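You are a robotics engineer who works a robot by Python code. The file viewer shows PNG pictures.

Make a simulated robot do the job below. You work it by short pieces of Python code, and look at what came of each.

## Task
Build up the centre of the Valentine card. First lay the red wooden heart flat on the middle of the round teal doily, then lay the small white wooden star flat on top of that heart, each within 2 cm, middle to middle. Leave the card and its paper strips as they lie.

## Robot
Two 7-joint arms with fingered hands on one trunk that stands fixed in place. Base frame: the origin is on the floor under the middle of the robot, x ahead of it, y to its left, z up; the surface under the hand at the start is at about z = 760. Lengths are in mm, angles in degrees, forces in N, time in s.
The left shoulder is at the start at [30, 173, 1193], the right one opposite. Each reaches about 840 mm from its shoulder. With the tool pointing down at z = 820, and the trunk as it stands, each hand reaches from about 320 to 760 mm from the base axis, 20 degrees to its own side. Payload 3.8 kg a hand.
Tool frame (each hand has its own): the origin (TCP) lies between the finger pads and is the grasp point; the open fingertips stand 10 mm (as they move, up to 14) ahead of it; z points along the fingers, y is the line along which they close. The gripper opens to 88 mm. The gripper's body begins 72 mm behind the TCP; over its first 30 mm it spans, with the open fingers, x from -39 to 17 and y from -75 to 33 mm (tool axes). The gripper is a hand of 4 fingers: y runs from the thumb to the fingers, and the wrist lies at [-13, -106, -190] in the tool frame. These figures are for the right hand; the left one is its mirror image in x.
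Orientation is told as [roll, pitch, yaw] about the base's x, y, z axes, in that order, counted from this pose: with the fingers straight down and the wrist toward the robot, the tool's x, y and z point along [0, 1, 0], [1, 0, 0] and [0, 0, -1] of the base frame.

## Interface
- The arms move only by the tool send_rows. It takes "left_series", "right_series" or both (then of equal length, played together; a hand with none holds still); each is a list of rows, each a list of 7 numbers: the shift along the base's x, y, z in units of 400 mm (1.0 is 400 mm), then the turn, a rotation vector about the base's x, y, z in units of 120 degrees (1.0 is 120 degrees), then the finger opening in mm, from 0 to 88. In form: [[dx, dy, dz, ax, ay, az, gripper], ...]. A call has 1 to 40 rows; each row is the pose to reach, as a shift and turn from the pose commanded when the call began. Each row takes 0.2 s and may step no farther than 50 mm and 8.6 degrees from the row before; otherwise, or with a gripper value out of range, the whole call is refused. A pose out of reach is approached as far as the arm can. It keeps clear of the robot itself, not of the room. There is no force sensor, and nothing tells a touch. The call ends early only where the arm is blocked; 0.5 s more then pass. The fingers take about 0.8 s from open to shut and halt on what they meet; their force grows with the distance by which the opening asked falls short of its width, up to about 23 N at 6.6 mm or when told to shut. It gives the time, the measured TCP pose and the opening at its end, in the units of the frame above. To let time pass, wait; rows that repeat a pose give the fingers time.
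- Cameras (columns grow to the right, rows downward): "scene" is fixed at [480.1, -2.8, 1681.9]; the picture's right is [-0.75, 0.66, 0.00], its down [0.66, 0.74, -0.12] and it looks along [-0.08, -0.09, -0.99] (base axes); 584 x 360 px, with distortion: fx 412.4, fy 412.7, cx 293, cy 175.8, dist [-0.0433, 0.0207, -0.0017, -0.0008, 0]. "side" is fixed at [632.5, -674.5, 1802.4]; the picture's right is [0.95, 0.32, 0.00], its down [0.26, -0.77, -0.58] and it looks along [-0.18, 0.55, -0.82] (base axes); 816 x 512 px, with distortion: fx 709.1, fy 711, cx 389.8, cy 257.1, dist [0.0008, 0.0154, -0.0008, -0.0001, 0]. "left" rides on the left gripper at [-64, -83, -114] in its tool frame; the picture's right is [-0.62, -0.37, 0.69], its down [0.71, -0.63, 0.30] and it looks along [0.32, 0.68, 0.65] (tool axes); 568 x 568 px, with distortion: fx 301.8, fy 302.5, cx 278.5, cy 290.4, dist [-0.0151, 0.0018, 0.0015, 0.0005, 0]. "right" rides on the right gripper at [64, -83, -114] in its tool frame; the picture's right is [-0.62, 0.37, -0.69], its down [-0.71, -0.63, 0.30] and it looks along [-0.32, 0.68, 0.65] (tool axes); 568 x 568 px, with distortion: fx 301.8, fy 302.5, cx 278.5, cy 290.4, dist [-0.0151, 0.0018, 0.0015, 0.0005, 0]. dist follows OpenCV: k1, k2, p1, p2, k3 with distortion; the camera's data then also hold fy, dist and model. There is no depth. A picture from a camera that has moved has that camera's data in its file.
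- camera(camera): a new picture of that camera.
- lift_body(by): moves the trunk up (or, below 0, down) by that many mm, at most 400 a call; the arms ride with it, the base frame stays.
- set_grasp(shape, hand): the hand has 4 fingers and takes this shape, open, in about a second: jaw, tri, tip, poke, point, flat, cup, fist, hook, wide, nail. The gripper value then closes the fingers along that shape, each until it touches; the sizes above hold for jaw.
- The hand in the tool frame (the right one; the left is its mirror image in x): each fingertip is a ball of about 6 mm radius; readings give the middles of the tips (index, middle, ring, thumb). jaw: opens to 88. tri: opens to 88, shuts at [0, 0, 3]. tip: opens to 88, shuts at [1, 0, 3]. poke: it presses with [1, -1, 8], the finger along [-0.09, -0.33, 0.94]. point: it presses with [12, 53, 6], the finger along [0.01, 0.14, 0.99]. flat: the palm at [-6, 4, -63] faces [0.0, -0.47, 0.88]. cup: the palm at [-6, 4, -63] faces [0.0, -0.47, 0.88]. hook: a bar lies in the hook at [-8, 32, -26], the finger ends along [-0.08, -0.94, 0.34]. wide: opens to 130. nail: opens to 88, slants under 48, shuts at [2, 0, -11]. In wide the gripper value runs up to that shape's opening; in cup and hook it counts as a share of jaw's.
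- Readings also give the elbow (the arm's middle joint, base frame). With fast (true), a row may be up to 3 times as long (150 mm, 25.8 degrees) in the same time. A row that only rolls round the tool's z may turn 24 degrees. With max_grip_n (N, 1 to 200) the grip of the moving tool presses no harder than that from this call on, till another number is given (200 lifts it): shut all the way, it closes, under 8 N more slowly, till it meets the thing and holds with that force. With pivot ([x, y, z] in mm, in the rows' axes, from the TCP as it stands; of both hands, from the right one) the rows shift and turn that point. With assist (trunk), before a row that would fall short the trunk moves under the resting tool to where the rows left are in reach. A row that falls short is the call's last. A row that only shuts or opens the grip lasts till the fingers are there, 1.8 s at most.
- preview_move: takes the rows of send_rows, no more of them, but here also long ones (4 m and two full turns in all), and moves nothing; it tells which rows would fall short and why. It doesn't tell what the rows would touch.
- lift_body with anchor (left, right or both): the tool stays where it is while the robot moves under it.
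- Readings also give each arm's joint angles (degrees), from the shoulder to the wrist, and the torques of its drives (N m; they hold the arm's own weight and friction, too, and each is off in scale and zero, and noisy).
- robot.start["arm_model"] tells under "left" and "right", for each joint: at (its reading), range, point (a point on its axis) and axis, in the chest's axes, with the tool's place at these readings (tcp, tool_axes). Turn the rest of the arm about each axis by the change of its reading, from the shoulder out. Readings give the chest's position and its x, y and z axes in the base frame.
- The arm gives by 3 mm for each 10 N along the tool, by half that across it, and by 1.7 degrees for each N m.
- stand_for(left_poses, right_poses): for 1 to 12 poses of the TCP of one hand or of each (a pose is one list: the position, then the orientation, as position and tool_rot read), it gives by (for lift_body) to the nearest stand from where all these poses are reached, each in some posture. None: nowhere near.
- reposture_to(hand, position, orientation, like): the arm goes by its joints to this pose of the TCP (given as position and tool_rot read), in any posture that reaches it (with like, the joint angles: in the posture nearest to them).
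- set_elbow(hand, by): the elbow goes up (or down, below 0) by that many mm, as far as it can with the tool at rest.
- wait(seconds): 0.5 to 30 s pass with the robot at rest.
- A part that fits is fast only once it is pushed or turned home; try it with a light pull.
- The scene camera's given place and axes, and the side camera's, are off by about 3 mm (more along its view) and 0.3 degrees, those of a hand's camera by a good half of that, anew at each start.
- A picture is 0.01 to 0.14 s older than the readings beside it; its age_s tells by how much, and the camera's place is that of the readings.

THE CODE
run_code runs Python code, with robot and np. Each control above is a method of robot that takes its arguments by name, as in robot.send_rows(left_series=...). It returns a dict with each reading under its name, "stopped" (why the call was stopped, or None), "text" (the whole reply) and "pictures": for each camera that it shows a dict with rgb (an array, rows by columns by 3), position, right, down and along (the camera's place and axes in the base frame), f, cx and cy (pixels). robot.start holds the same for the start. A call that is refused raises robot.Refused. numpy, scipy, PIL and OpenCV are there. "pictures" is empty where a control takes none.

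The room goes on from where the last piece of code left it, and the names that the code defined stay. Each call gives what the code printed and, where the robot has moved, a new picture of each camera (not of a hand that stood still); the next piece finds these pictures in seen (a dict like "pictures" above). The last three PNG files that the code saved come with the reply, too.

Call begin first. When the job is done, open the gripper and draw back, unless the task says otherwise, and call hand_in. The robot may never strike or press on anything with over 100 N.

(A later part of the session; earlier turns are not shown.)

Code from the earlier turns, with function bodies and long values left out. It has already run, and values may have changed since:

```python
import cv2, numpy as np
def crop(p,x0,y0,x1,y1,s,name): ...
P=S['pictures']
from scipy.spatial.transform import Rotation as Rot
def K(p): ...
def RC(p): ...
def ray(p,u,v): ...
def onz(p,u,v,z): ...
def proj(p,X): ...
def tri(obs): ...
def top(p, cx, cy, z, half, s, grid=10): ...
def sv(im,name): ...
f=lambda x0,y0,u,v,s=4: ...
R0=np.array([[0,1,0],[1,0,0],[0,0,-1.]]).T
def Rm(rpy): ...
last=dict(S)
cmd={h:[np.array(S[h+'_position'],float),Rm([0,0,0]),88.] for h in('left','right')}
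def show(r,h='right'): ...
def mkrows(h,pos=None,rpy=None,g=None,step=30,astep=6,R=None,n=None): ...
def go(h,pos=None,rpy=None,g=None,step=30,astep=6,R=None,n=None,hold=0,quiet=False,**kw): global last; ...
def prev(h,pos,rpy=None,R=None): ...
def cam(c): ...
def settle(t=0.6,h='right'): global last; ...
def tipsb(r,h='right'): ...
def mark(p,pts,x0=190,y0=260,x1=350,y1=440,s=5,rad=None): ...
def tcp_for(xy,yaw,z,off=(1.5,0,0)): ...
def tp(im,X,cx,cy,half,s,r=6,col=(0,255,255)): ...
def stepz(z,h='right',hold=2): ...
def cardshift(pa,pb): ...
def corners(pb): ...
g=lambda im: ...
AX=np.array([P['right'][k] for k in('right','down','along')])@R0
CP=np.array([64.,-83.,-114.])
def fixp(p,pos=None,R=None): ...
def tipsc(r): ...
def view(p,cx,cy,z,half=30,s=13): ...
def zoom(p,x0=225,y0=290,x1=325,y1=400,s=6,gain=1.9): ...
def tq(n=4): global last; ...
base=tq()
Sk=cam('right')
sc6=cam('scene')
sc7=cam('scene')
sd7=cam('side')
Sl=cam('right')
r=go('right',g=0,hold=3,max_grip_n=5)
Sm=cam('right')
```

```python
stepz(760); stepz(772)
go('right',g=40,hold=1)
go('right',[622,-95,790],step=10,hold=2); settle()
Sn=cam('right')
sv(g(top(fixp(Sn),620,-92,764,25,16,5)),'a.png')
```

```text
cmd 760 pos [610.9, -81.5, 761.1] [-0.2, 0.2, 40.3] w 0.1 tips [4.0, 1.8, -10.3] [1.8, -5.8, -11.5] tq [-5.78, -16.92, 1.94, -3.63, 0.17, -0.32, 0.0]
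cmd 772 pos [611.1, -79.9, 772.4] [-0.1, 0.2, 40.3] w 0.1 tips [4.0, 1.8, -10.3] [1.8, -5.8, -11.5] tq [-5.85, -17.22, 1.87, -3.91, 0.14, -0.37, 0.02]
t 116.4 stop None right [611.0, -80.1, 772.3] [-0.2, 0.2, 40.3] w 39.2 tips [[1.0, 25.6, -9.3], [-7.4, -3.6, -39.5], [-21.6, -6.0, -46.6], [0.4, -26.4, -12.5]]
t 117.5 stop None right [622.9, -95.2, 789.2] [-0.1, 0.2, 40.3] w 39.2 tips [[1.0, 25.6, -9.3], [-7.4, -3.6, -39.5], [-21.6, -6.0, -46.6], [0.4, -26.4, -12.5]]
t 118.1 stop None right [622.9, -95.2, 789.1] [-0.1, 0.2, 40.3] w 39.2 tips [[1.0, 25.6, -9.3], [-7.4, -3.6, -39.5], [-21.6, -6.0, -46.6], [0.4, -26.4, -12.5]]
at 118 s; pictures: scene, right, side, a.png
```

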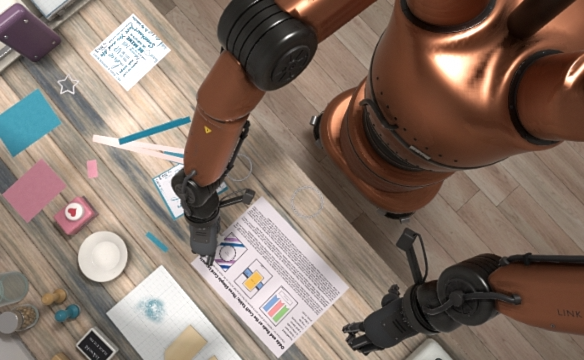

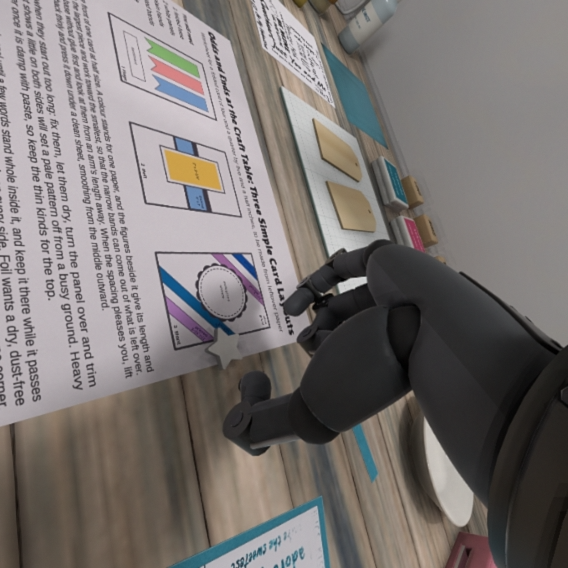

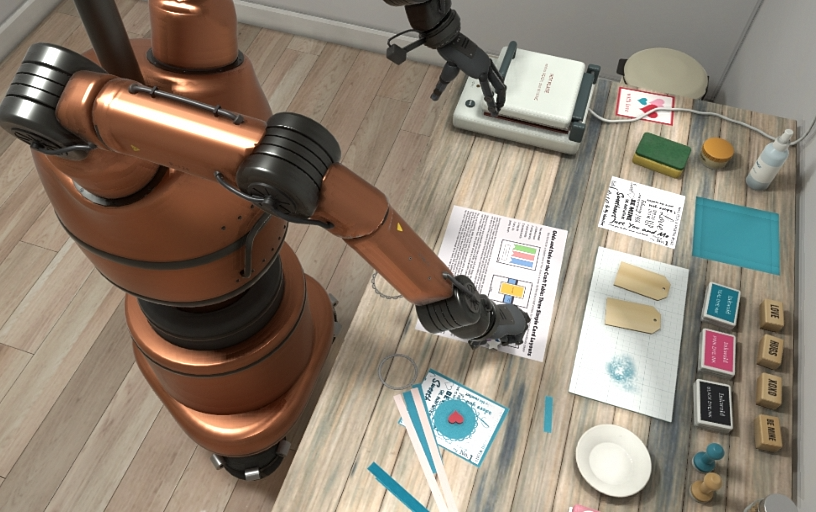

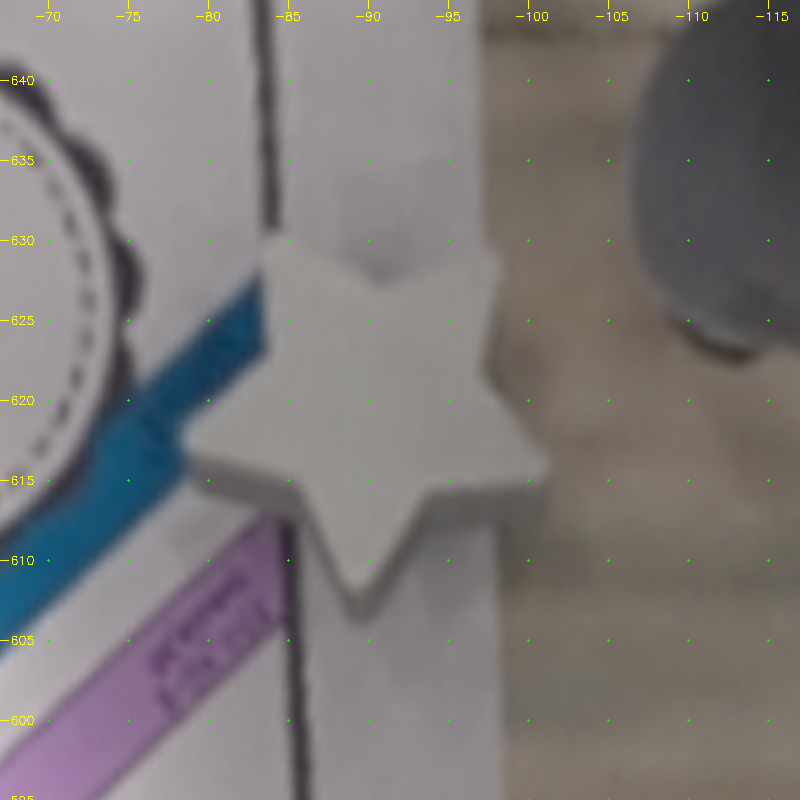

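```python
yaw=-4
go('right',tcp_for((617.5,-90.0),yaw,780,off=(1.8,0,0)),[0,0,yaw],g=27,step=10,hold=2)
stepz(768); stepz(761); settle()
So=cam('right')
sv(view(So,619,-90,764,25,16),'a.png'); sv(zoom(So,s=8),'b.png')
```

```text
t 120.3 stop None right [617.4, -91.8, 779.8] [0.1, -0.1, -4.4] w 27.0 tips [[2.3, 18.7, -10.5], [-7.4, -3.6, -39.5], [-21.6, -6.0, -46.6], [0.6, -19.9, -11.5]]
cmd 768 pos [616.7, -89.8, 768.5] [0.1, -0.1, -4.3] w 27.0 tips [2.3, 18.7, -10.5] [0.6, -19.9, -11.5] tq [-5.44, -16.22, 5.44, -1.64, -0.28, -0.01, -0.05]
cmd 761 pos [616.9, -93.4, 759.5] [0.1, -0.1, -4.3] w 27.0 tips [2.3, 18.7, -10.5] [0.6, -19.9, -11.5] tq [-5.5, -15.49, 5.29, -1.31, -0.3, -0.08, -0.01]
t 122.7 stop None right [616.7, -93.2, 759.5] [0.1, -0.1, -4.3] w 27.0 tips [[2.3, 18.7, -10.5], [-7.4, -3.6, -39.5], [-21.6, -6.0, -46.6], [0.6, -19.9, -11.5]]
at 123 s; pictures: scene, right, side, a.png, b.png
```

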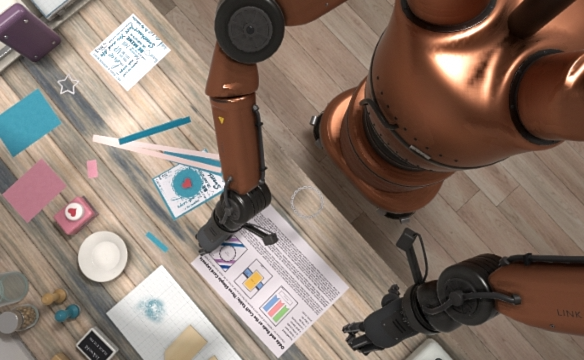

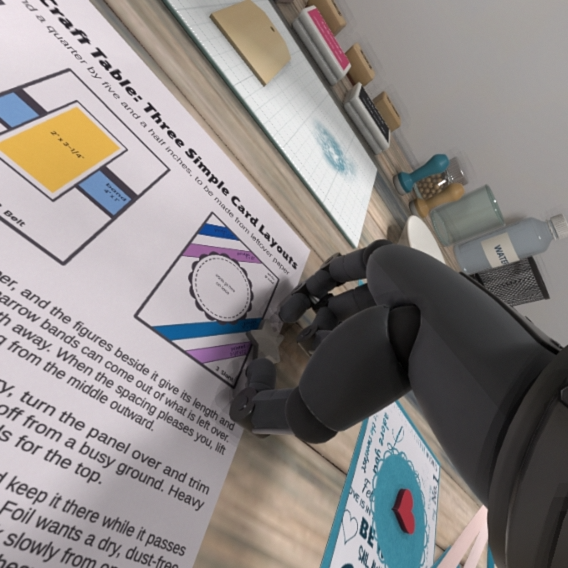

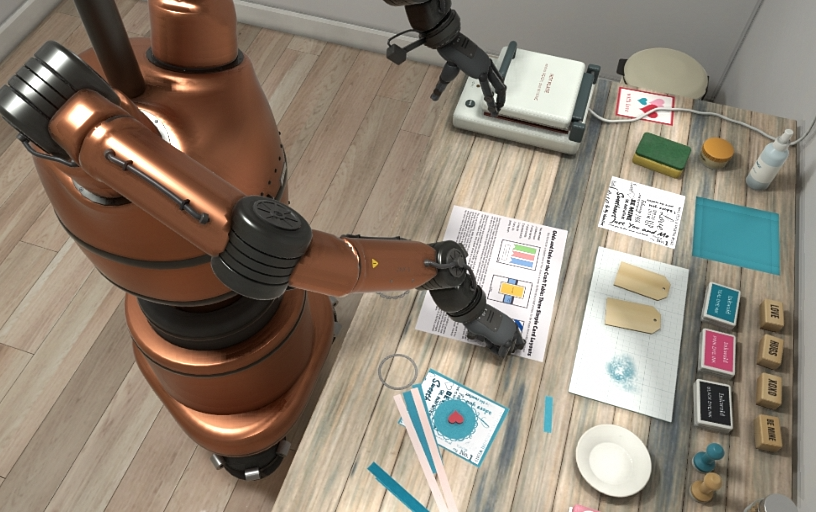

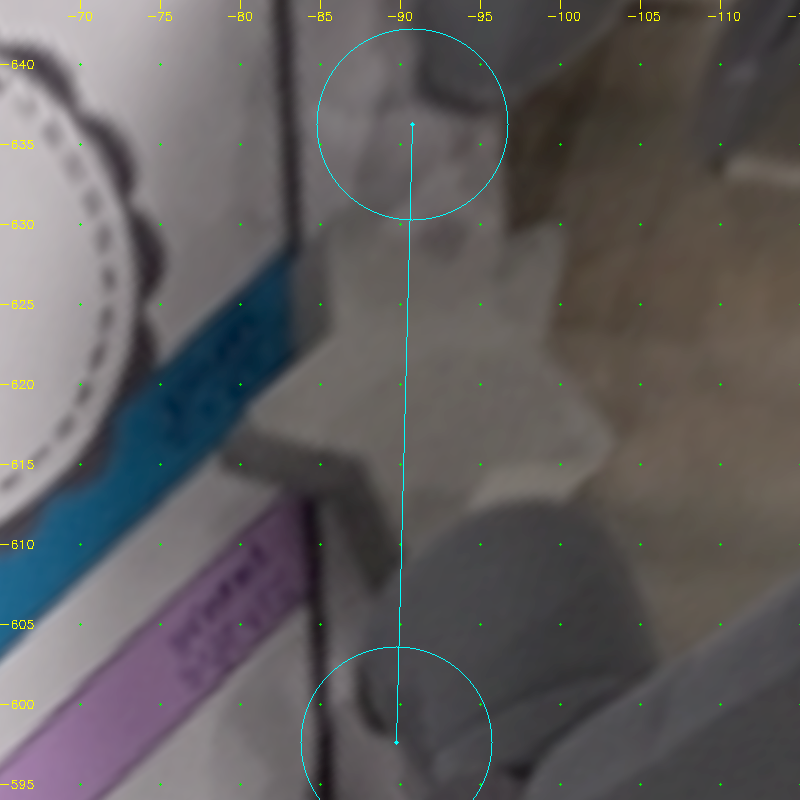

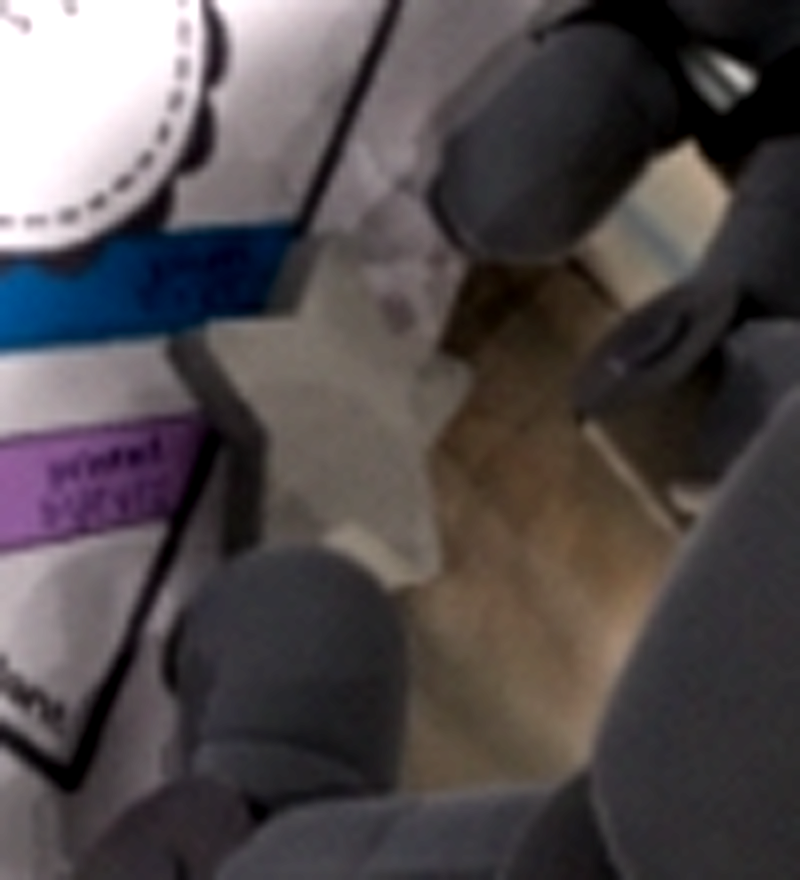

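```python
cal=[]
def grab():
    r=robot.wait(seconds=0.5); p=cam('right')
    cal.append(dict(p=p,cp=cmd['right'][0].copy(),cR=cmd['right'][1].copy(),mp=np.array(r['right_position']),mR=Rm(r['right_tool_rot'])))
grab()
go('right',[617.4,-91.8,778],g=44,step=8,quiet=True)
for pos,rpy in [((617,-90,778),(0,0,-35)),((617,-90,778),(0,0,-4)),((617,-90,778),(0,0,32)),((617,-90,778),(0,0,68)),((617,-90,778),(0,0,95)),
                ((617,-60,830),(0,0,85)),((617,-60,830),(0,15,40)),((617,-60,830),(15,0,20)),((617,-60,830),(-15,0,0)),((640,-80,830),(0,-12,-25)),((617,-90,790),(0,0,-4))]:
    go('right',pos,rpy,step=20,hold=2,quiet=True); grab()
for c in cal: print(np.round(c['mp']-c['cp'],1),np.round(c['p']['position']-(c['cp']+c['cR']@CP),1))
ims=[g(top(fixp(c['p'],c['cp'],c['cR']),620,-80,761,50,4,10)) for c in cal[:12]]
sv(np.vstack([np.hstack(ims[i:i+4]) for i in (0,4,8)]),'a.png')
```

```text
[-0.7 -1.4 -1.4] [ 0.3  0.6 -0.5]
[-0.5  0.6  0. ] [-1.1  0.6 -0.3]
[-0.9 -0.6  0.7] [-2.6 -0.7  0.1]
[-0.8 -1.   0.5] [-1.9 -0.1  0.3]
[-1.1 -0.2 -0.5] [-1.6 -1.   1.1]
[-2.9  0.7  0.8] [-22.3  14.1   1.2]
[-3.2 -0.3  0.4] [-18.5  16.6   0.2]
[-1.9 -0.6  0.8] [-1.2 22.5 -3.7]
[-1.9 -0.2  1.1] [ 7.7 20.9  5.5]
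[-3.5  1.2  1.3] [12.6 17.2 -3. ]
[-2.5  0.1  0.5] [19.4  8.5  4.3]
[-1.7  2.1  0.5] [13.6 16.3  3. ]
at 149 s; pictures: scene, right, side, a.png
```

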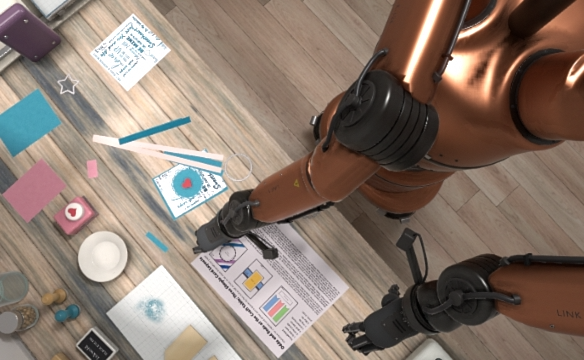

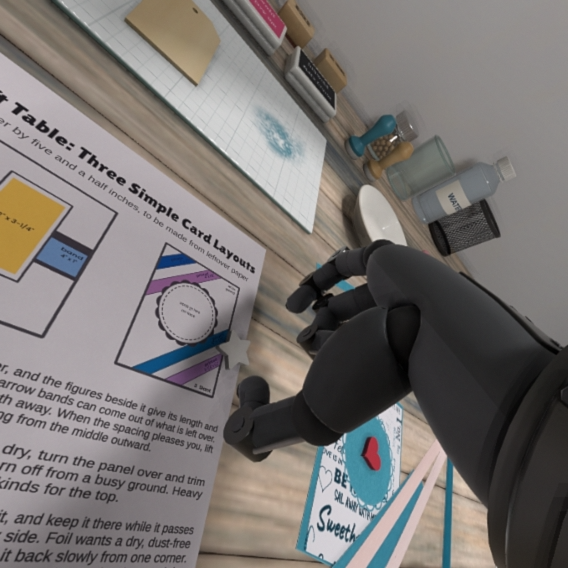

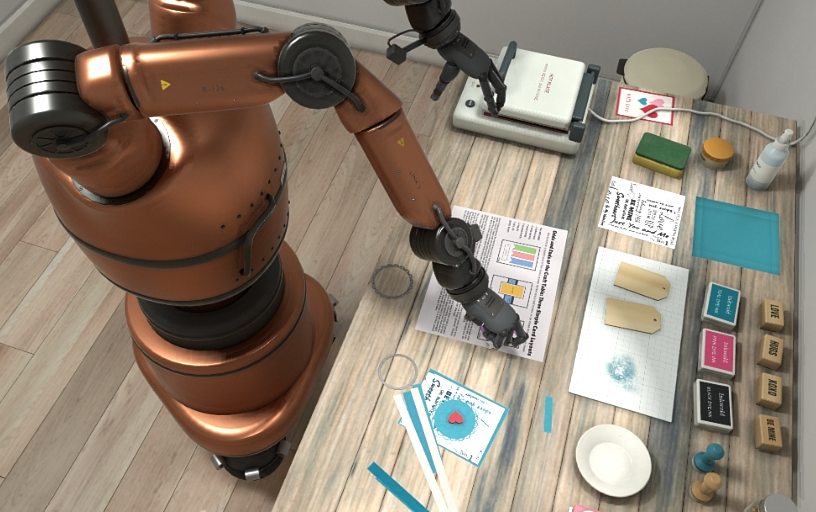

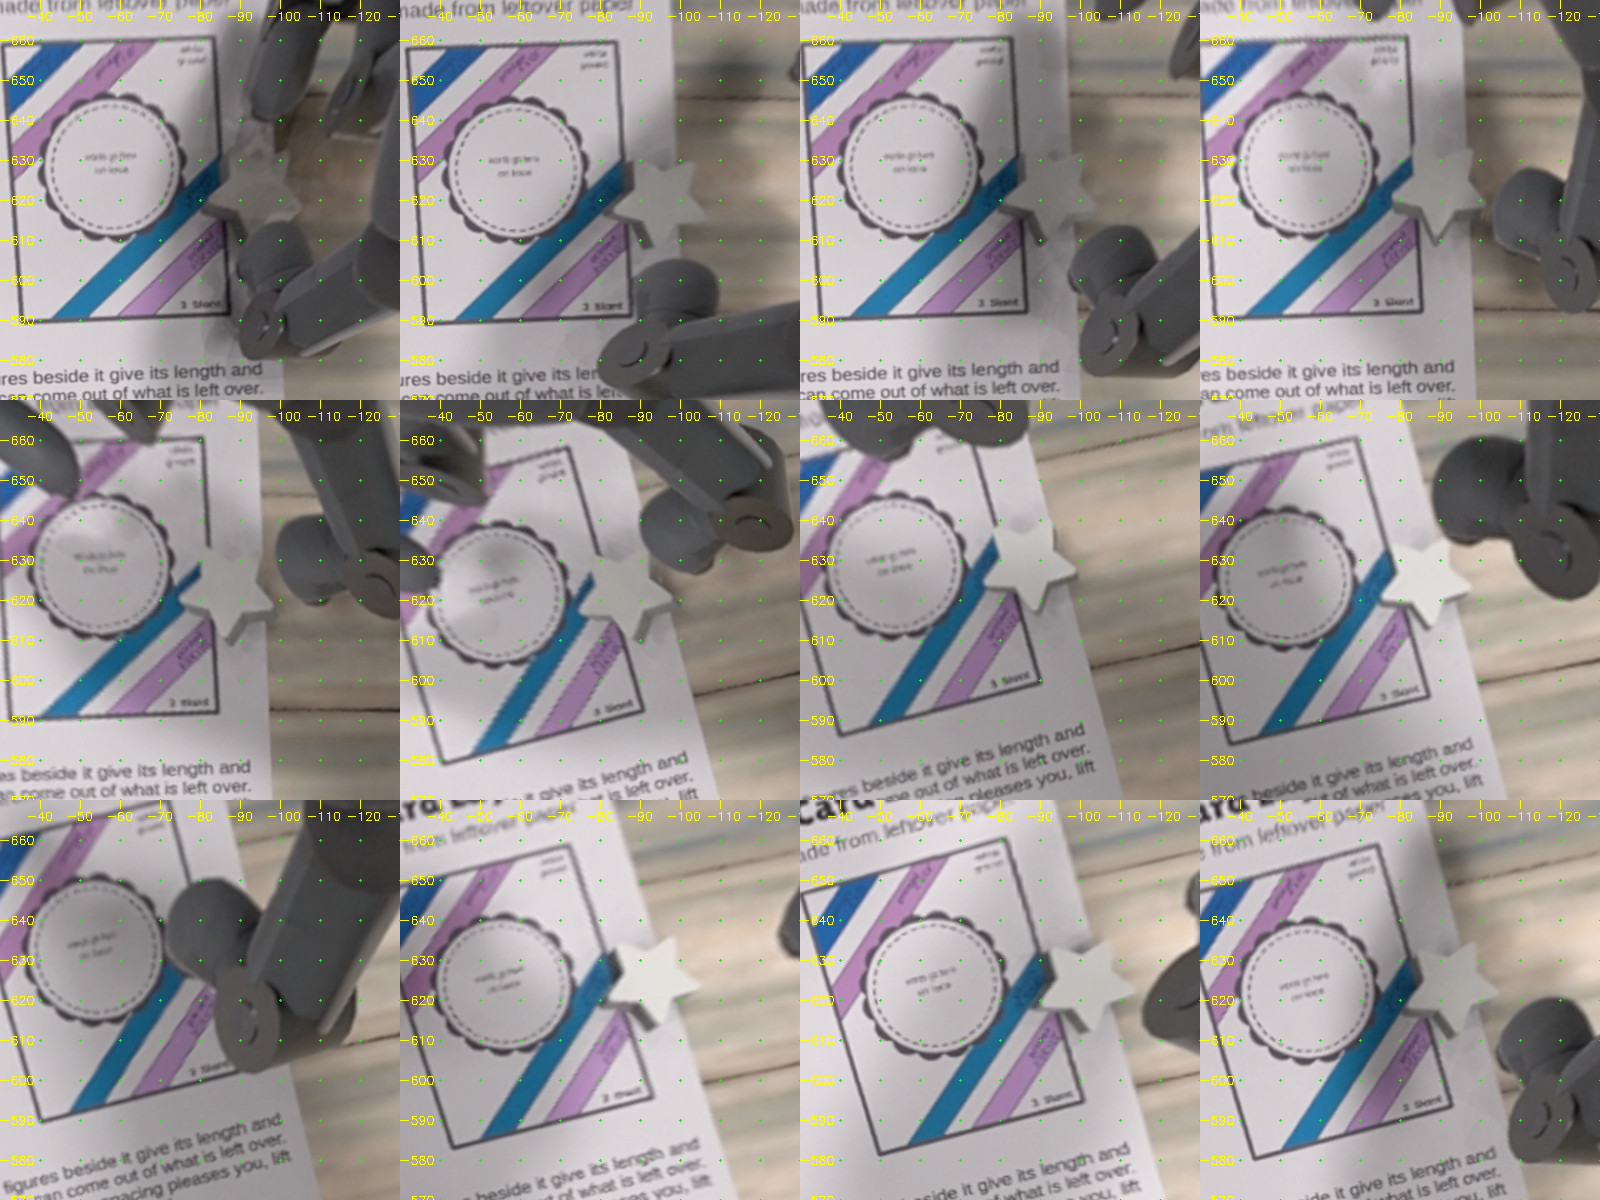

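```python
r=robot.wait(seconds=0.5); last=r; print(r['text'])
for c in cal: print(np.round(Rot.from_matrix(c['mR']@R0.T).as_euler('xyz',degrees=True),1))
# features on the sheet
sift=cv2.SIFT_create(3000)
def feats(p,cx=600,cy=-10,half=110,s=3.5):
    im=cv2.cvtColor(top(p,cx,cy,761,half,s,0),cv2.COLOR_RGB2GRAY)
    k,d=sift.detectAndCompute(cv2.createCLAHE(2,(6,6)).apply(im),None)
    xy=np.array([[cx+half-(q.pt[1]+.5)/s,cy+half-(q.pt[0]+.5)/s] for q in k])
    ok=(xy[:,1]>-95)&(np.hypot(xy[:,0]-620,xy[:,1]+90)>22)
    xy=xy[ok];d=d[ok]
    return xy,d,proj(p,np.c_[xy,np.full(len(xy),761.)])
F=[feats(c['p']) for c in cal]
bf=cv2.BFMatcher(); M=[]
for i in range(len(cal)):
    for j in range(i+1,len(cal)):
        m=[a for a,b in bf.knnMatch(F[i][1],F[j][1],k=2) if a.distance<.75*b.distance]
        a=np.array([x.queryIdx for x in m]);b=np.array([x.trainIdx for x in m])
        if len(a)<12: continue
        ok=np.linalg.norm(F[i][0][a]-F[j][0][b],axis=1)<8; a=a[ok];b=b[ok]
        if len(a)<12: continue
        H,inl=cv2.findHomography(F[i][0][a],F[j][0][b],cv2.RANSAC,0.5)
        inl=inl.ravel()>0; a=a[inl];b=b[inl]
        sel=np.random.permutation(len(a))[:40]
        if len(a)>=10: M.append((i,j,F[i][2][a[sel]],F[j][2][b[sel]]))
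print(len(M),sum(len(m[2]) for m in M))
from scipy.optimize import least_squares
def nrm(p,uv):
    n=cv2.undistortPoints(uv.reshape(-1,1,2).astype(float),K(p),np.array(p['dist'],float)).reshape(-1,2); return np.c_[n,np.ones(len(n))]
MN=[(i,j,nrm(cal[i]['p'],a),nrm(cal[j]['p'],b)) for i,j,a,b in M]
N=len(cal)
def poses(q):
    out=[]
    for i,c in enumerate(cal):
        Rc=RC(c['p']).T; Rt=Rc@AX   # tool axes in base
        pos0=0.5*(np.array(c['p']['position'])+(c['mp']+Rt@CP))
        tcp=pos0-Rt@CP+q[7+6*i:10+6*i]
        Rt=Rot.from_rotvec(q[10+6*i:13+6*i],degrees=True).as_matrix()@Rt
        out.append((tcp+Rt@(CP+q[:3]),Rt@Rot.from_rotvec(q[3:6],degrees=True).as_matrix()@AX.T))
    return out
def res(q):
    ps=poses(q); z=q[6]; R_=[]
    for i,j,a,b in MN:
        da=a@ps[i][1].T; db=b@ps[j][1].T
        A=ps[i][0]+da*((z-ps[i][0][2])/da[:,2])[:,None]; B=ps[j][0]+db*((z-ps[j][0][2])/db[:,2])[:,None]
        R_.append(((A-B)[:,:2]/0.5).ravel())
    e=q[7:].reshape(N,6)
    R_+= [(e[:,:3]/0.7).ravel(),(e[:,3:]/0.12).ravel(),q[:3]/2.0,q[3:6]/0.25,[(z-760.4)/1.5]]
    return np.concatenate(R_)
q0=np.zeros(7+6*N); q0[6]=760.5
sol=least_squares(res,q0); q=sol.x
cov=np.linalg.inv(sol.jac.T@sol.jac)
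print(np.round(q[:7],2),np.round(np.sqrt(np.diag(cov))[:7],2),np.sqrt(np.mean(sol.fun**2)))
print(np.round(q[7:].reshape(N,6),2))
```

```text
t: 149.7
left_position: [475.3, 176.4, 1015.8]
left_tool_rot: [0.0, 0.1, -0.1]
left_gripper_width: 87.7
left_shape: jaw
left_fingertips: [[-5.1, 49.1, 1.2], [8.8, 49.8, 3.2], [23.0, 50.4, -0.2], [-0.2, -50.4, 0.3]]
left_joint angles: [6.4, 27.2, 5.5, 127.3, -128.4, 21.7, 115.2]
left_joint torques: [-2.72, -11.23, 2.19, -3.37, -0.14, 0.15, 0.11]
left_elbow: [207.7, 279.0, 1443.1]
right_position: [615.3, -87.9, 790.4]
right_tool_rot: [0.3, -0.1, -16.6]
right_gripper_width: 43.5
right_shape: nail
right_fingertips: [[-0.3, 27.3, -11.1], [-7.4, -3.6, -39.5], [-21.6, -6.0, -46.6], [-0.4, -28.0, -10.9]]
right_joint angles: [-31.4, 92.3, -46.6, 75.9, -31.6, -3.6, 81.8]
right_joint torques: [-5.49, -16.43, -3.07, -2.9, 0.09, -0.13, -0.03]
right_elbow: [317.1, -23.5, 1209.0]
trunk travel left (down, up): [-200.0, 390.0]
chest position: [1.1, 0.5, 1193.1]
chest axes: [[1.0, 0.0, -0.0003], [0.0, 1.0, -0.0001], [0.0003, 0.0001, 1.0]]
[ 0.1 -0.1 -4.3]
[  0.1  -0.2 -35. ]
[-0.2  0.  -4.1]
[ 0.   0.1 32. ]
[ 0.   0.2 67.9]
[ 0.   0.2 82.1]
[-0.1  0.2 72.4]
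[-3.5 14.8 26.9]
[14.8  3.2  7.7]
[-14.6  -3.5 -12.2]
[  2.5 -11.7 -37.9]
[  0.3  -0.1 -16.6]
66 2640
[ 3.0000e-02 -3.4000e-01  1.5900e+00  3.0000e-02 -2.2000e-01 -7.0000e-02
  7.6109e+02] [0.57 0.61 1.09 0.05 0.05 0.18 0.98] 0.2257041710492772
[[-0.16  0.45  0.7   0.06 -0.01 -0.01]
 [-0.18 -0.11  0.52  0.01  0.03  0.01]
 [ 0.52  0.71  0.14 -0.02 -0.07  0.01]
 [-0.02 -0.18  0.21 -0.04 -0.02 -0.02]
 [-0.47 -0.6   0.24 -0.07  0.11 -0.04]
 [ 0.46 -0.33 -0.09 -0.06  0.03 -0.12]
 [ 0.09  0.67 -0.3   0.04 -0.01  0.01]
 [ 0.03  0.33 -0.22  0.03 -0.06 -0.03]
 [-0.16  0.13 -0.45 -0.02 -0.04  0.  ]
 [ 0.64 -0.55 -0.64  0.   -0.03  0.09]
 [-0.18 -0.07 -0.4  -0.05  0.08  0.06]
 [-0.56 -0.45  0.14 -0.05  0.05  0.04]]
at 150 s; pictures: scene, side
```

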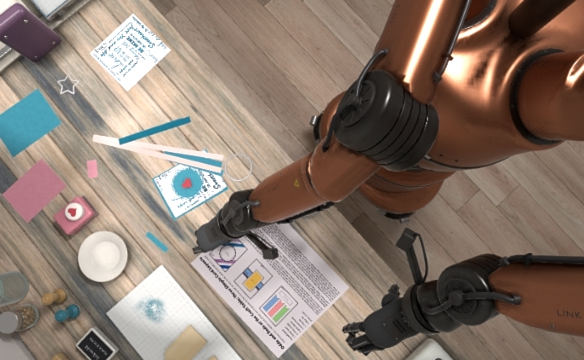

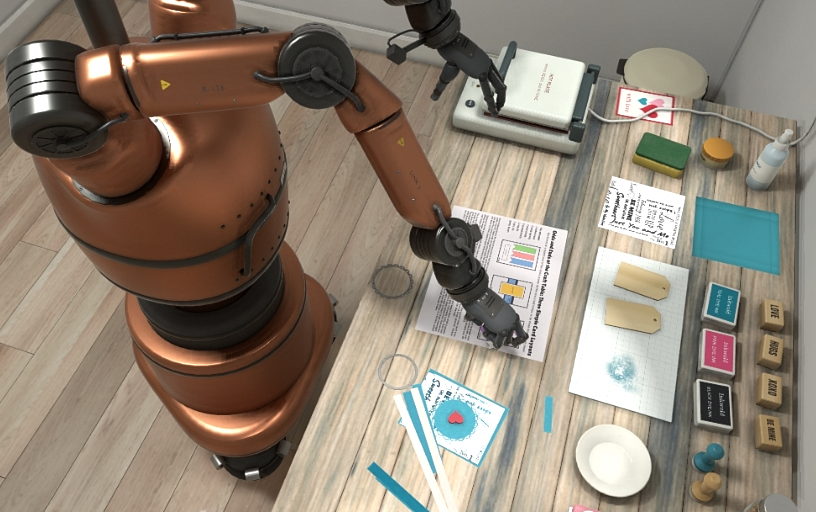

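```python
CP2=CP+q[:3]; AX2=(Rot.from_rotvec(q[3:6],degrees=True).as_matrix()@AX.T).T; ZP=761.1
def fixp(p,pos=None,R=None):
    pos=cmd['right'][0] if pos is None else pos; R=cmd['right'][1] if R is None else R
    d=dict(p); d['position']=pos+R@CP2
    d['right'],d['down'],d['along']=(AX2@R.T); return d
def calp(p):
    Rt=RC(p).T@AX; tcp=np.array(p['position'])-Rt@CP; return fixp(p,tcp,Rt)
_go=go
def go(h,*a,**k):
    r=_go(h,*a,**k)
    e=np.linalg.norm(Rot.from_matrix(Rm(r[h+'_tool_rot'])@cmd[h][1].T).as_rotvec(degrees=True))
    if e>2: print('!! rotation short by',e,r['text'][:400])
    return r
def resync(h='right',rpy=None):
    r=robot.wait(seconds=0.5); cmd[h][0]=np.array(r[h+'_position'],float); cmd[h][1]=Rm(r[h+'_tool_rot'] if rpy is None else rpy)
cmd['right'][0]=np.array([615.1,-89.3,790.5]); cmd['right'][1]=Rm([0,0,-16.6])
go('right',[600,-130,900],[0,0,0],step=25,hold=1)
r=robot.reposture_to(hand='right',position=[600,-130,900],orientation=[0,0,0],like=[20,50,20,90,-130,20,100]); last=r
print(r['text'])
cmd['right'][0]=np.array([600,-130,900.]); cmd['right'][1]=Rm([0,0,0])
```

```text
t 151.1 stop None right [598.3, -130.1, 898.5] [0.1, 0.2, -0.1] w 43.5 tips [[-0.3, 27.3, -11.1], [-7.4, -3.6, -39.5], [-21.6, -6.0, -46.6], [-0.4, -28.0, -10.9]]
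t: 154.3
left_position: [475.3, 176.4, 1015.7]
left_tool_rot: [0.0, 0.1, -0.1]
left_gripper_width: 87.7
left_shape: jaw
left_fingertips: [[-5.1, 49.1, 1.2], [8.8, 49.8, 3.2], [23.0, 50.4, -0.2], [-0.2, -50.4, 0.3]]
left_joint angles: [6.5, 27.4, 5.6, 127.3, -128.7, 21.8, 115.5]
left_joint torques: [-3.23, -11.15, 2.2, -2.55, -0.17, 0.17, 0.09]
left_elbow: [208.7, 283.7, 1442.3]
right_position: [599.0, -129.8, 899.5]
right_tool_rot: [0.3, 0.1, -0.2]
right_gripper_width: 43.5
right_shape: nail
right_fingertips: [[-0.3, 27.3, -11.1], [-7.4, -3.6, -39.5], [-21.6, -6.0, -46.6], [-0.4, -28.0, -10.9]]
right_joint angles: [13.2, 60.1, 17.2, 93.5, -120.4, 28.4, 97.8]
right_joint torques: [-5.24, -15.99, 4.46, -2.8, -0.16, -0.09, -0.04]
right_elbow: [322.9, -271.6, 1298.2]
trunk travel left (down, up): [-200.0, 390.0]
chest position: [0.8, 0.2, 1194.2]
chest axes: [[1.0, 0.0, -0.0004], [0.0, 1.0, -0.0001], [0.0004, 0.0001, 1.0]]
at 154 s; pictures: scene, right, side
```

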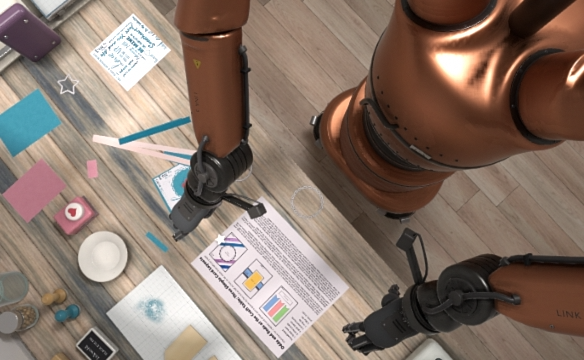

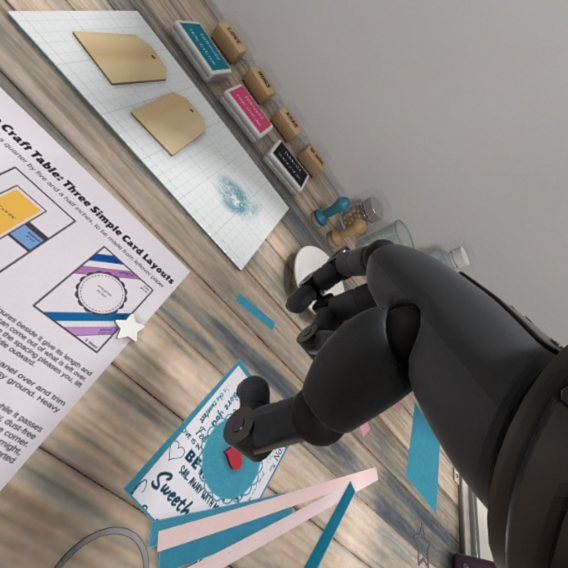

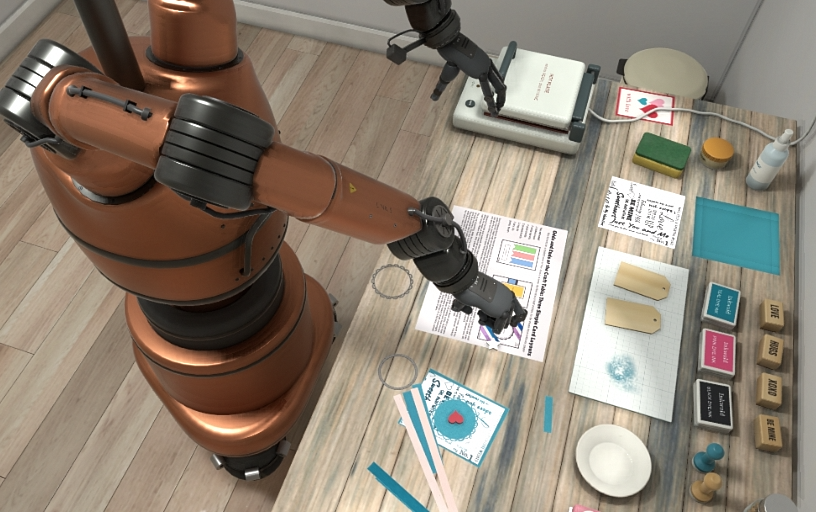

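```python
yaw=-4
go('right',tcp_for((616.3,-90.2),yaw,790,off=(1.8,0,0)),[0,0,yaw],g=27,step=20,hold=2)
stepz(770); stepz(764); settle()
Sp=cam('right')
sv(view(Sp,619,-90,764.4,25,16),'a.png'); sv(mark(fixp(Sp),tipsc(last)[[0,3]],rad=6),'b.png')
```

```text
t 156.0 stop None right [615.6, -92.8, 788.3] [-0.2, 0.0, -3.9] w 26.9 tips [[1.1, 20.4, -9.9], [-7.4, -3.6, -39.5], [-21.1, -6.1, -45.8], [2.6, -19.8, -11.8]]
cmd 770 pos [618.1, -91.3, 769.3] [-0.2, 0.0, -3.9] w 26.9 tips [1.1, 20.4, -9.9] [0.8, -20.1, -10.3] tq [-5.72, -16.48, 4.22, -2.49, -0.22, 0.08, 0.02]
cmd 764 pos [616.3, -92.8, 762.4] [-0.2, 0.0, -3.9] w 26.9 tips [1.1, 20.4, -9.9] [0.8, -20.1, -10.3] tq [-5.52, -16.65, 4.39, -2.19, -0.28, 0.12, 0.02]
t 158.6 stop None right [616.3, -92.6, 762.5] [-0.2, -0.1, -3.9] w 26.9 tips [[1.1, 20.4, -9.9], [-7.4, -3.6, -39.5], [-21.1, -6.1, -45.8], [0.8, -20.1, -10.3]]
at 159 s; pictures: scene, right, side, a.png, b.png
```

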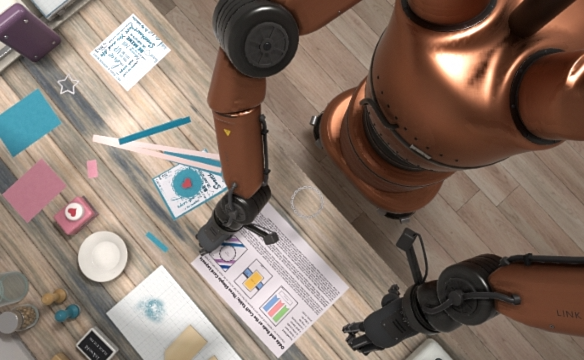

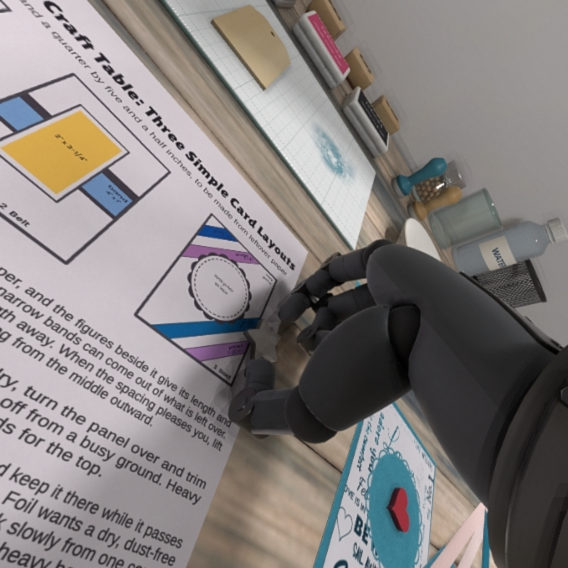

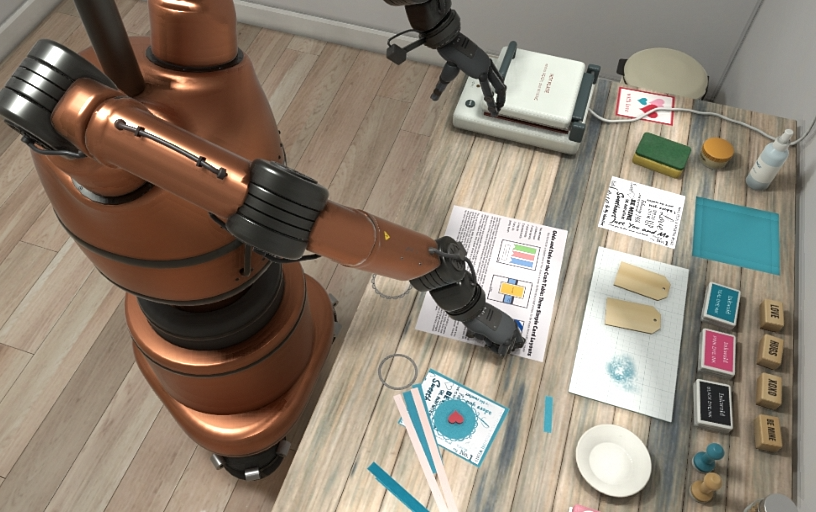

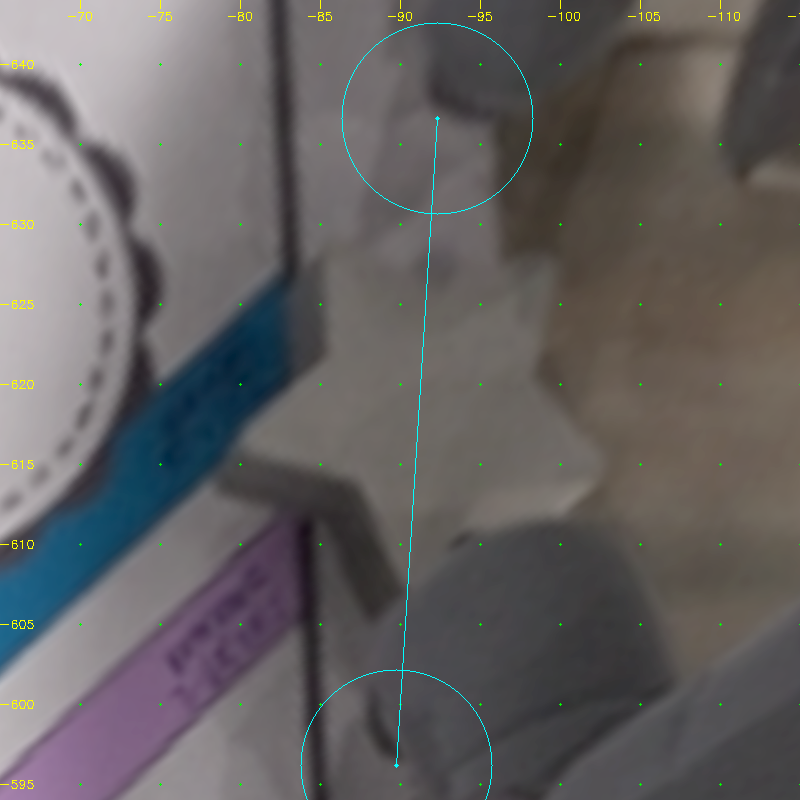

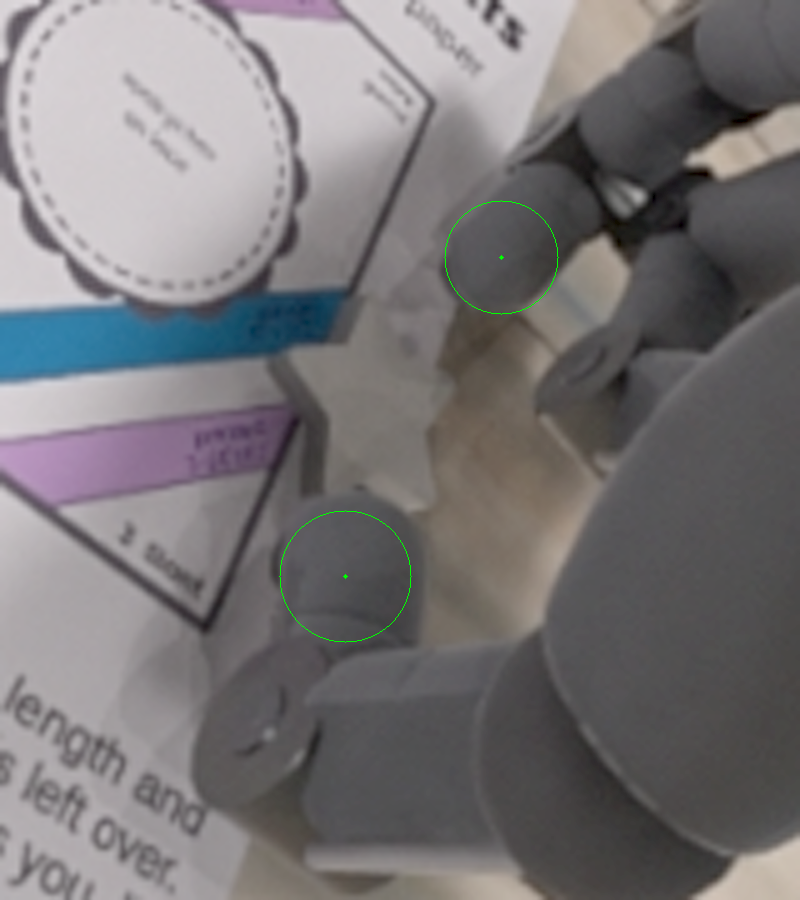

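```python
go('right',cmd['right'][0]+[-0.4,-0.2,-4],hold=2)
base=tq(3); print(np.round(base,2))
for z in (758.6,757.8,757.1,756.5,755.9,755.3):
    stepz(z); d=tq(3)-base; print(np.round(d,2))
    if d[1]>0.3 and (d[3]>0.15 or d[5]>0.05): break
Sq=cam('right')
sv(view(Sq,619,-90,764.4,25,16),'a.png'); sv(zoom(Sq,s=8),'b.png')
```

```text
t 159.6 stop None right [614.8, -92.9, 759.5] [-0.2, -0.1, -3.9] w 26.9 tips [[1.1, 20.4, -9.9], [-7.4, -3.6, -39.5], [-21.1, -6.1, -45.8], [0.8, -20.1, -10.3]]
[ -5.69 -16.45   4.28  -2.61  -0.19   0.05  -0.04]
cmd 758.6 pos [615.7, -90.5, 756.6] [-0.2, -0.1, -3.9] w 26.9 tips [1.1, 20.4, -9.9] [0.8, -20.1, -10.3] tq [-5.63, -16.35, 4.14, -2.4, -0.21, 0.07, 0.0]
[ 0.06  0.   -0.07 -0.    0.    0.    0.01]
cmd 757.8 pos [615.8, -90.5, 756.7] [-0.2, -0.1, -3.9] w 26.9 tips [1.1, 20.4, -9.9] [0.8, -20.1, -10.3] tq [-5.66, -16.19, 4.26, -2.62, -0.16, 0.07, -0.05]
[ 0.05 -0.04 -0.02  0.06  0.    0.01  0.01]
cmd 757.1 pos [616.0, -90.5, 756.2] [-0.2, -0.1, -3.9] w 26.9 tips [1.1, 20.4, -9.9] [0.8, -20.1, -10.3] tq [-5.63, -16.35, 4.25, -2.65, -0.22, 0.08, -0.01]
[ 0.13  0.16 -0.19  0.15  0.01  0.01 -0.  ]
cmd 756.5 pos [615.8, -92.7, 756.6] [-0.2, -0.1, -3.9] w 27.0 tips [1.1, 20.4, -9.9] [0.8, -20.1, -10.3] tq [-5.54, -15.87, 4.13, -2.07, -0.15, 0.04, -0.01]
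[ 0.3   0.57 -0.31  0.13  0.06 -0.01  0.01]
cmd 755.9 pos [615.9, -92.6, 756.2] [-0.2, -0.1, -3.9] w 27.5 tips [0.7, 18.9, -10.7] [0.8, -20.1, -10.3] tq [-5.78, -15.57, 3.94, -2.65, -0.08, -0.02, -0.06]
[ 0.31  0.67 -0.38  0.33  0.02  0.    0.  ]
at 172 s; pictures: scene, right, side, a.png, b.png
```

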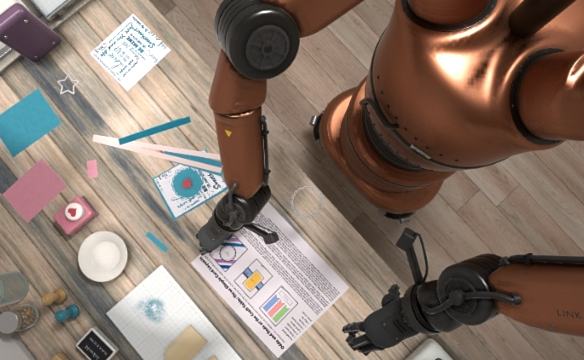

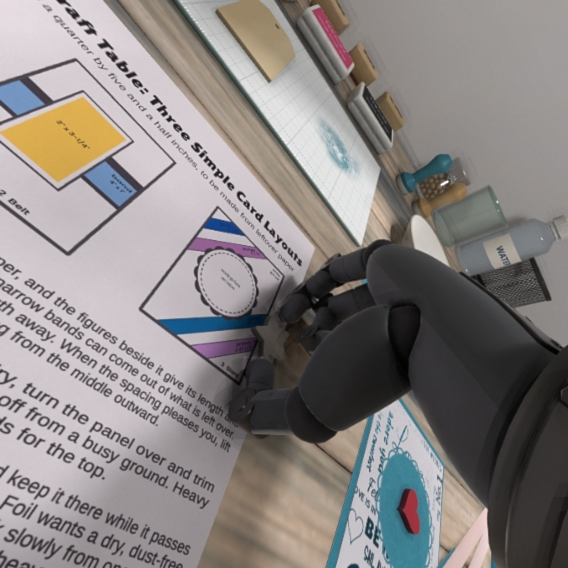

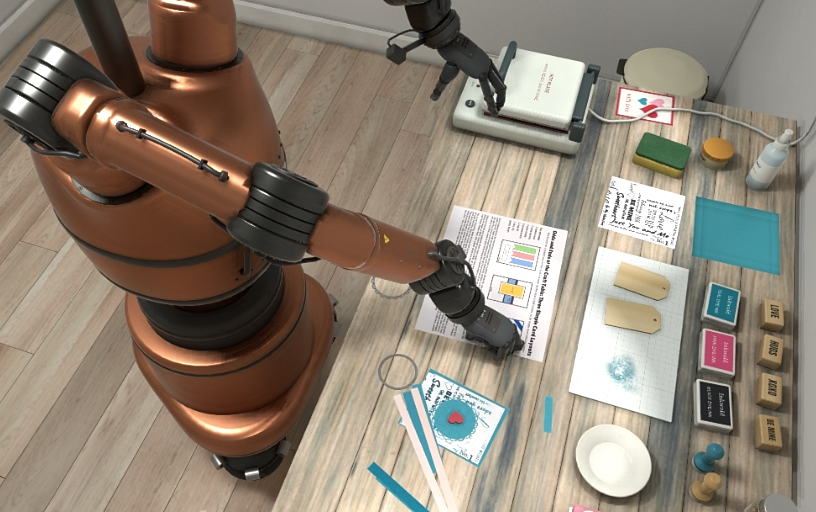

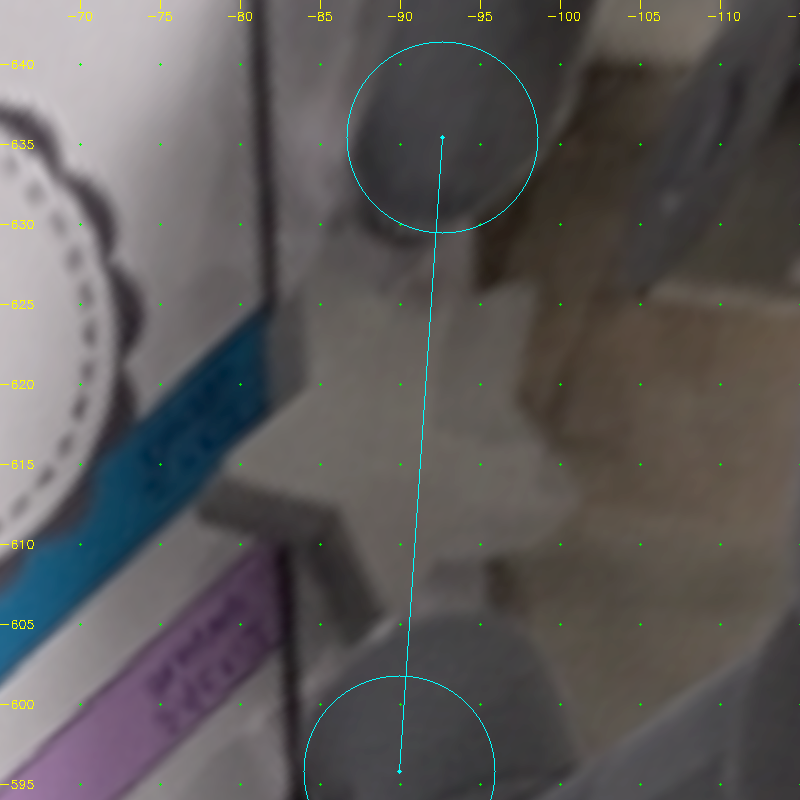

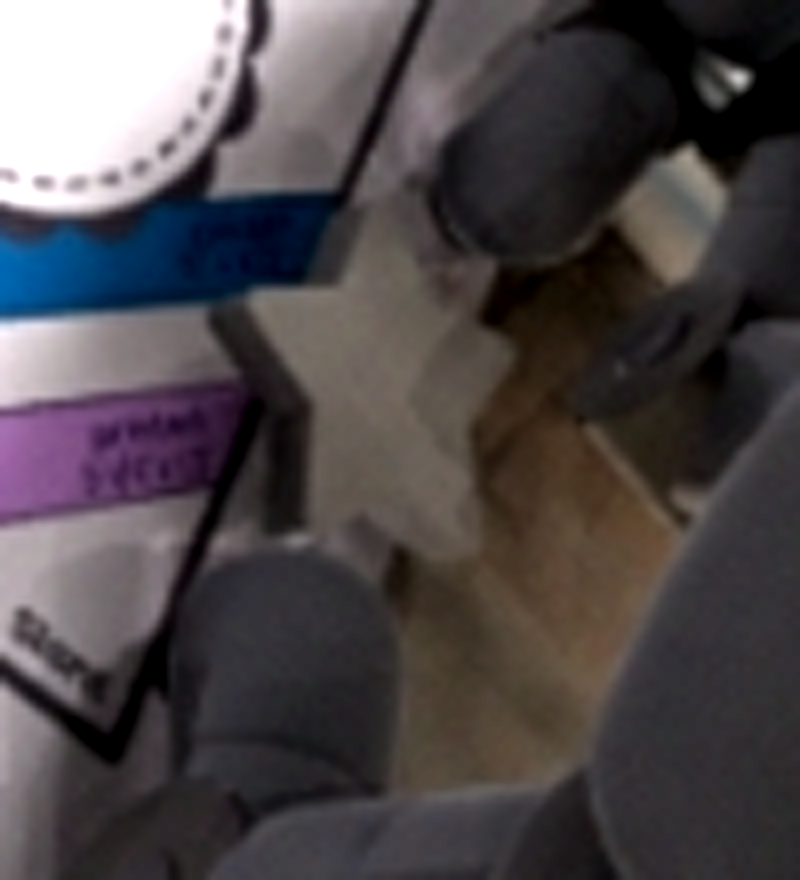

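```python
stepz(756.7)
ims=[zoom(cam('right'),235,300,315,390,7,2.3)]
for gg in (23.5,20,16.5):
    r=go('right',g=gg,hold=1,max_grip_n=5); ims.append(zoom(cam('right'),235,300,315,390,7,2.3))
sv(np.vstack([np.hstack(ims[:2]),np.hstack(ims[2:])]),'a.png')
```

```text
cmd 756.7 pos [616.0, -92.5, 756.7] [-0.2, -0.1, -3.9] w 27.0 tips [0.9, 19.6, -10.0] [0.8, -20.1, -10.3] tq [-5.31, -15.64, 3.92, -2.42, -0.12, 0.06, -0.05]
t 173.8 stop None right [616.2, -92.5, 756.5] [-0.2, -0.1, -3.9] w 22.8 tips [[2.3, 15.5, -11.3], [-7.1, -3.2, -42.4], [-21.5, -6.5, -49.4], [1.7, -16.3, -12.5]]
t 174.8 stop None right [616.2, -92.5, 756.7] [-0.2, -0.1, -3.9] w 20.1 tips [[2.7, 16.2, -9.6], [-6.7, -2.6, -39.0], [-21.0, -5.8, -45.9], [2.3, -16.2, -10.5]]
t 175.8 stop None right [616.2, -92.5, 756.8] [-0.2, -0.1, -3.9] w 17.5 tips [[2.2, 13.1, -11.1], [-7.9, -3.6, -43.1], [-21.0, -6.4, -49.8], [1.4, -14.8, -12.1]]
at 176 s; pictures: scene, right, side, a.png
```

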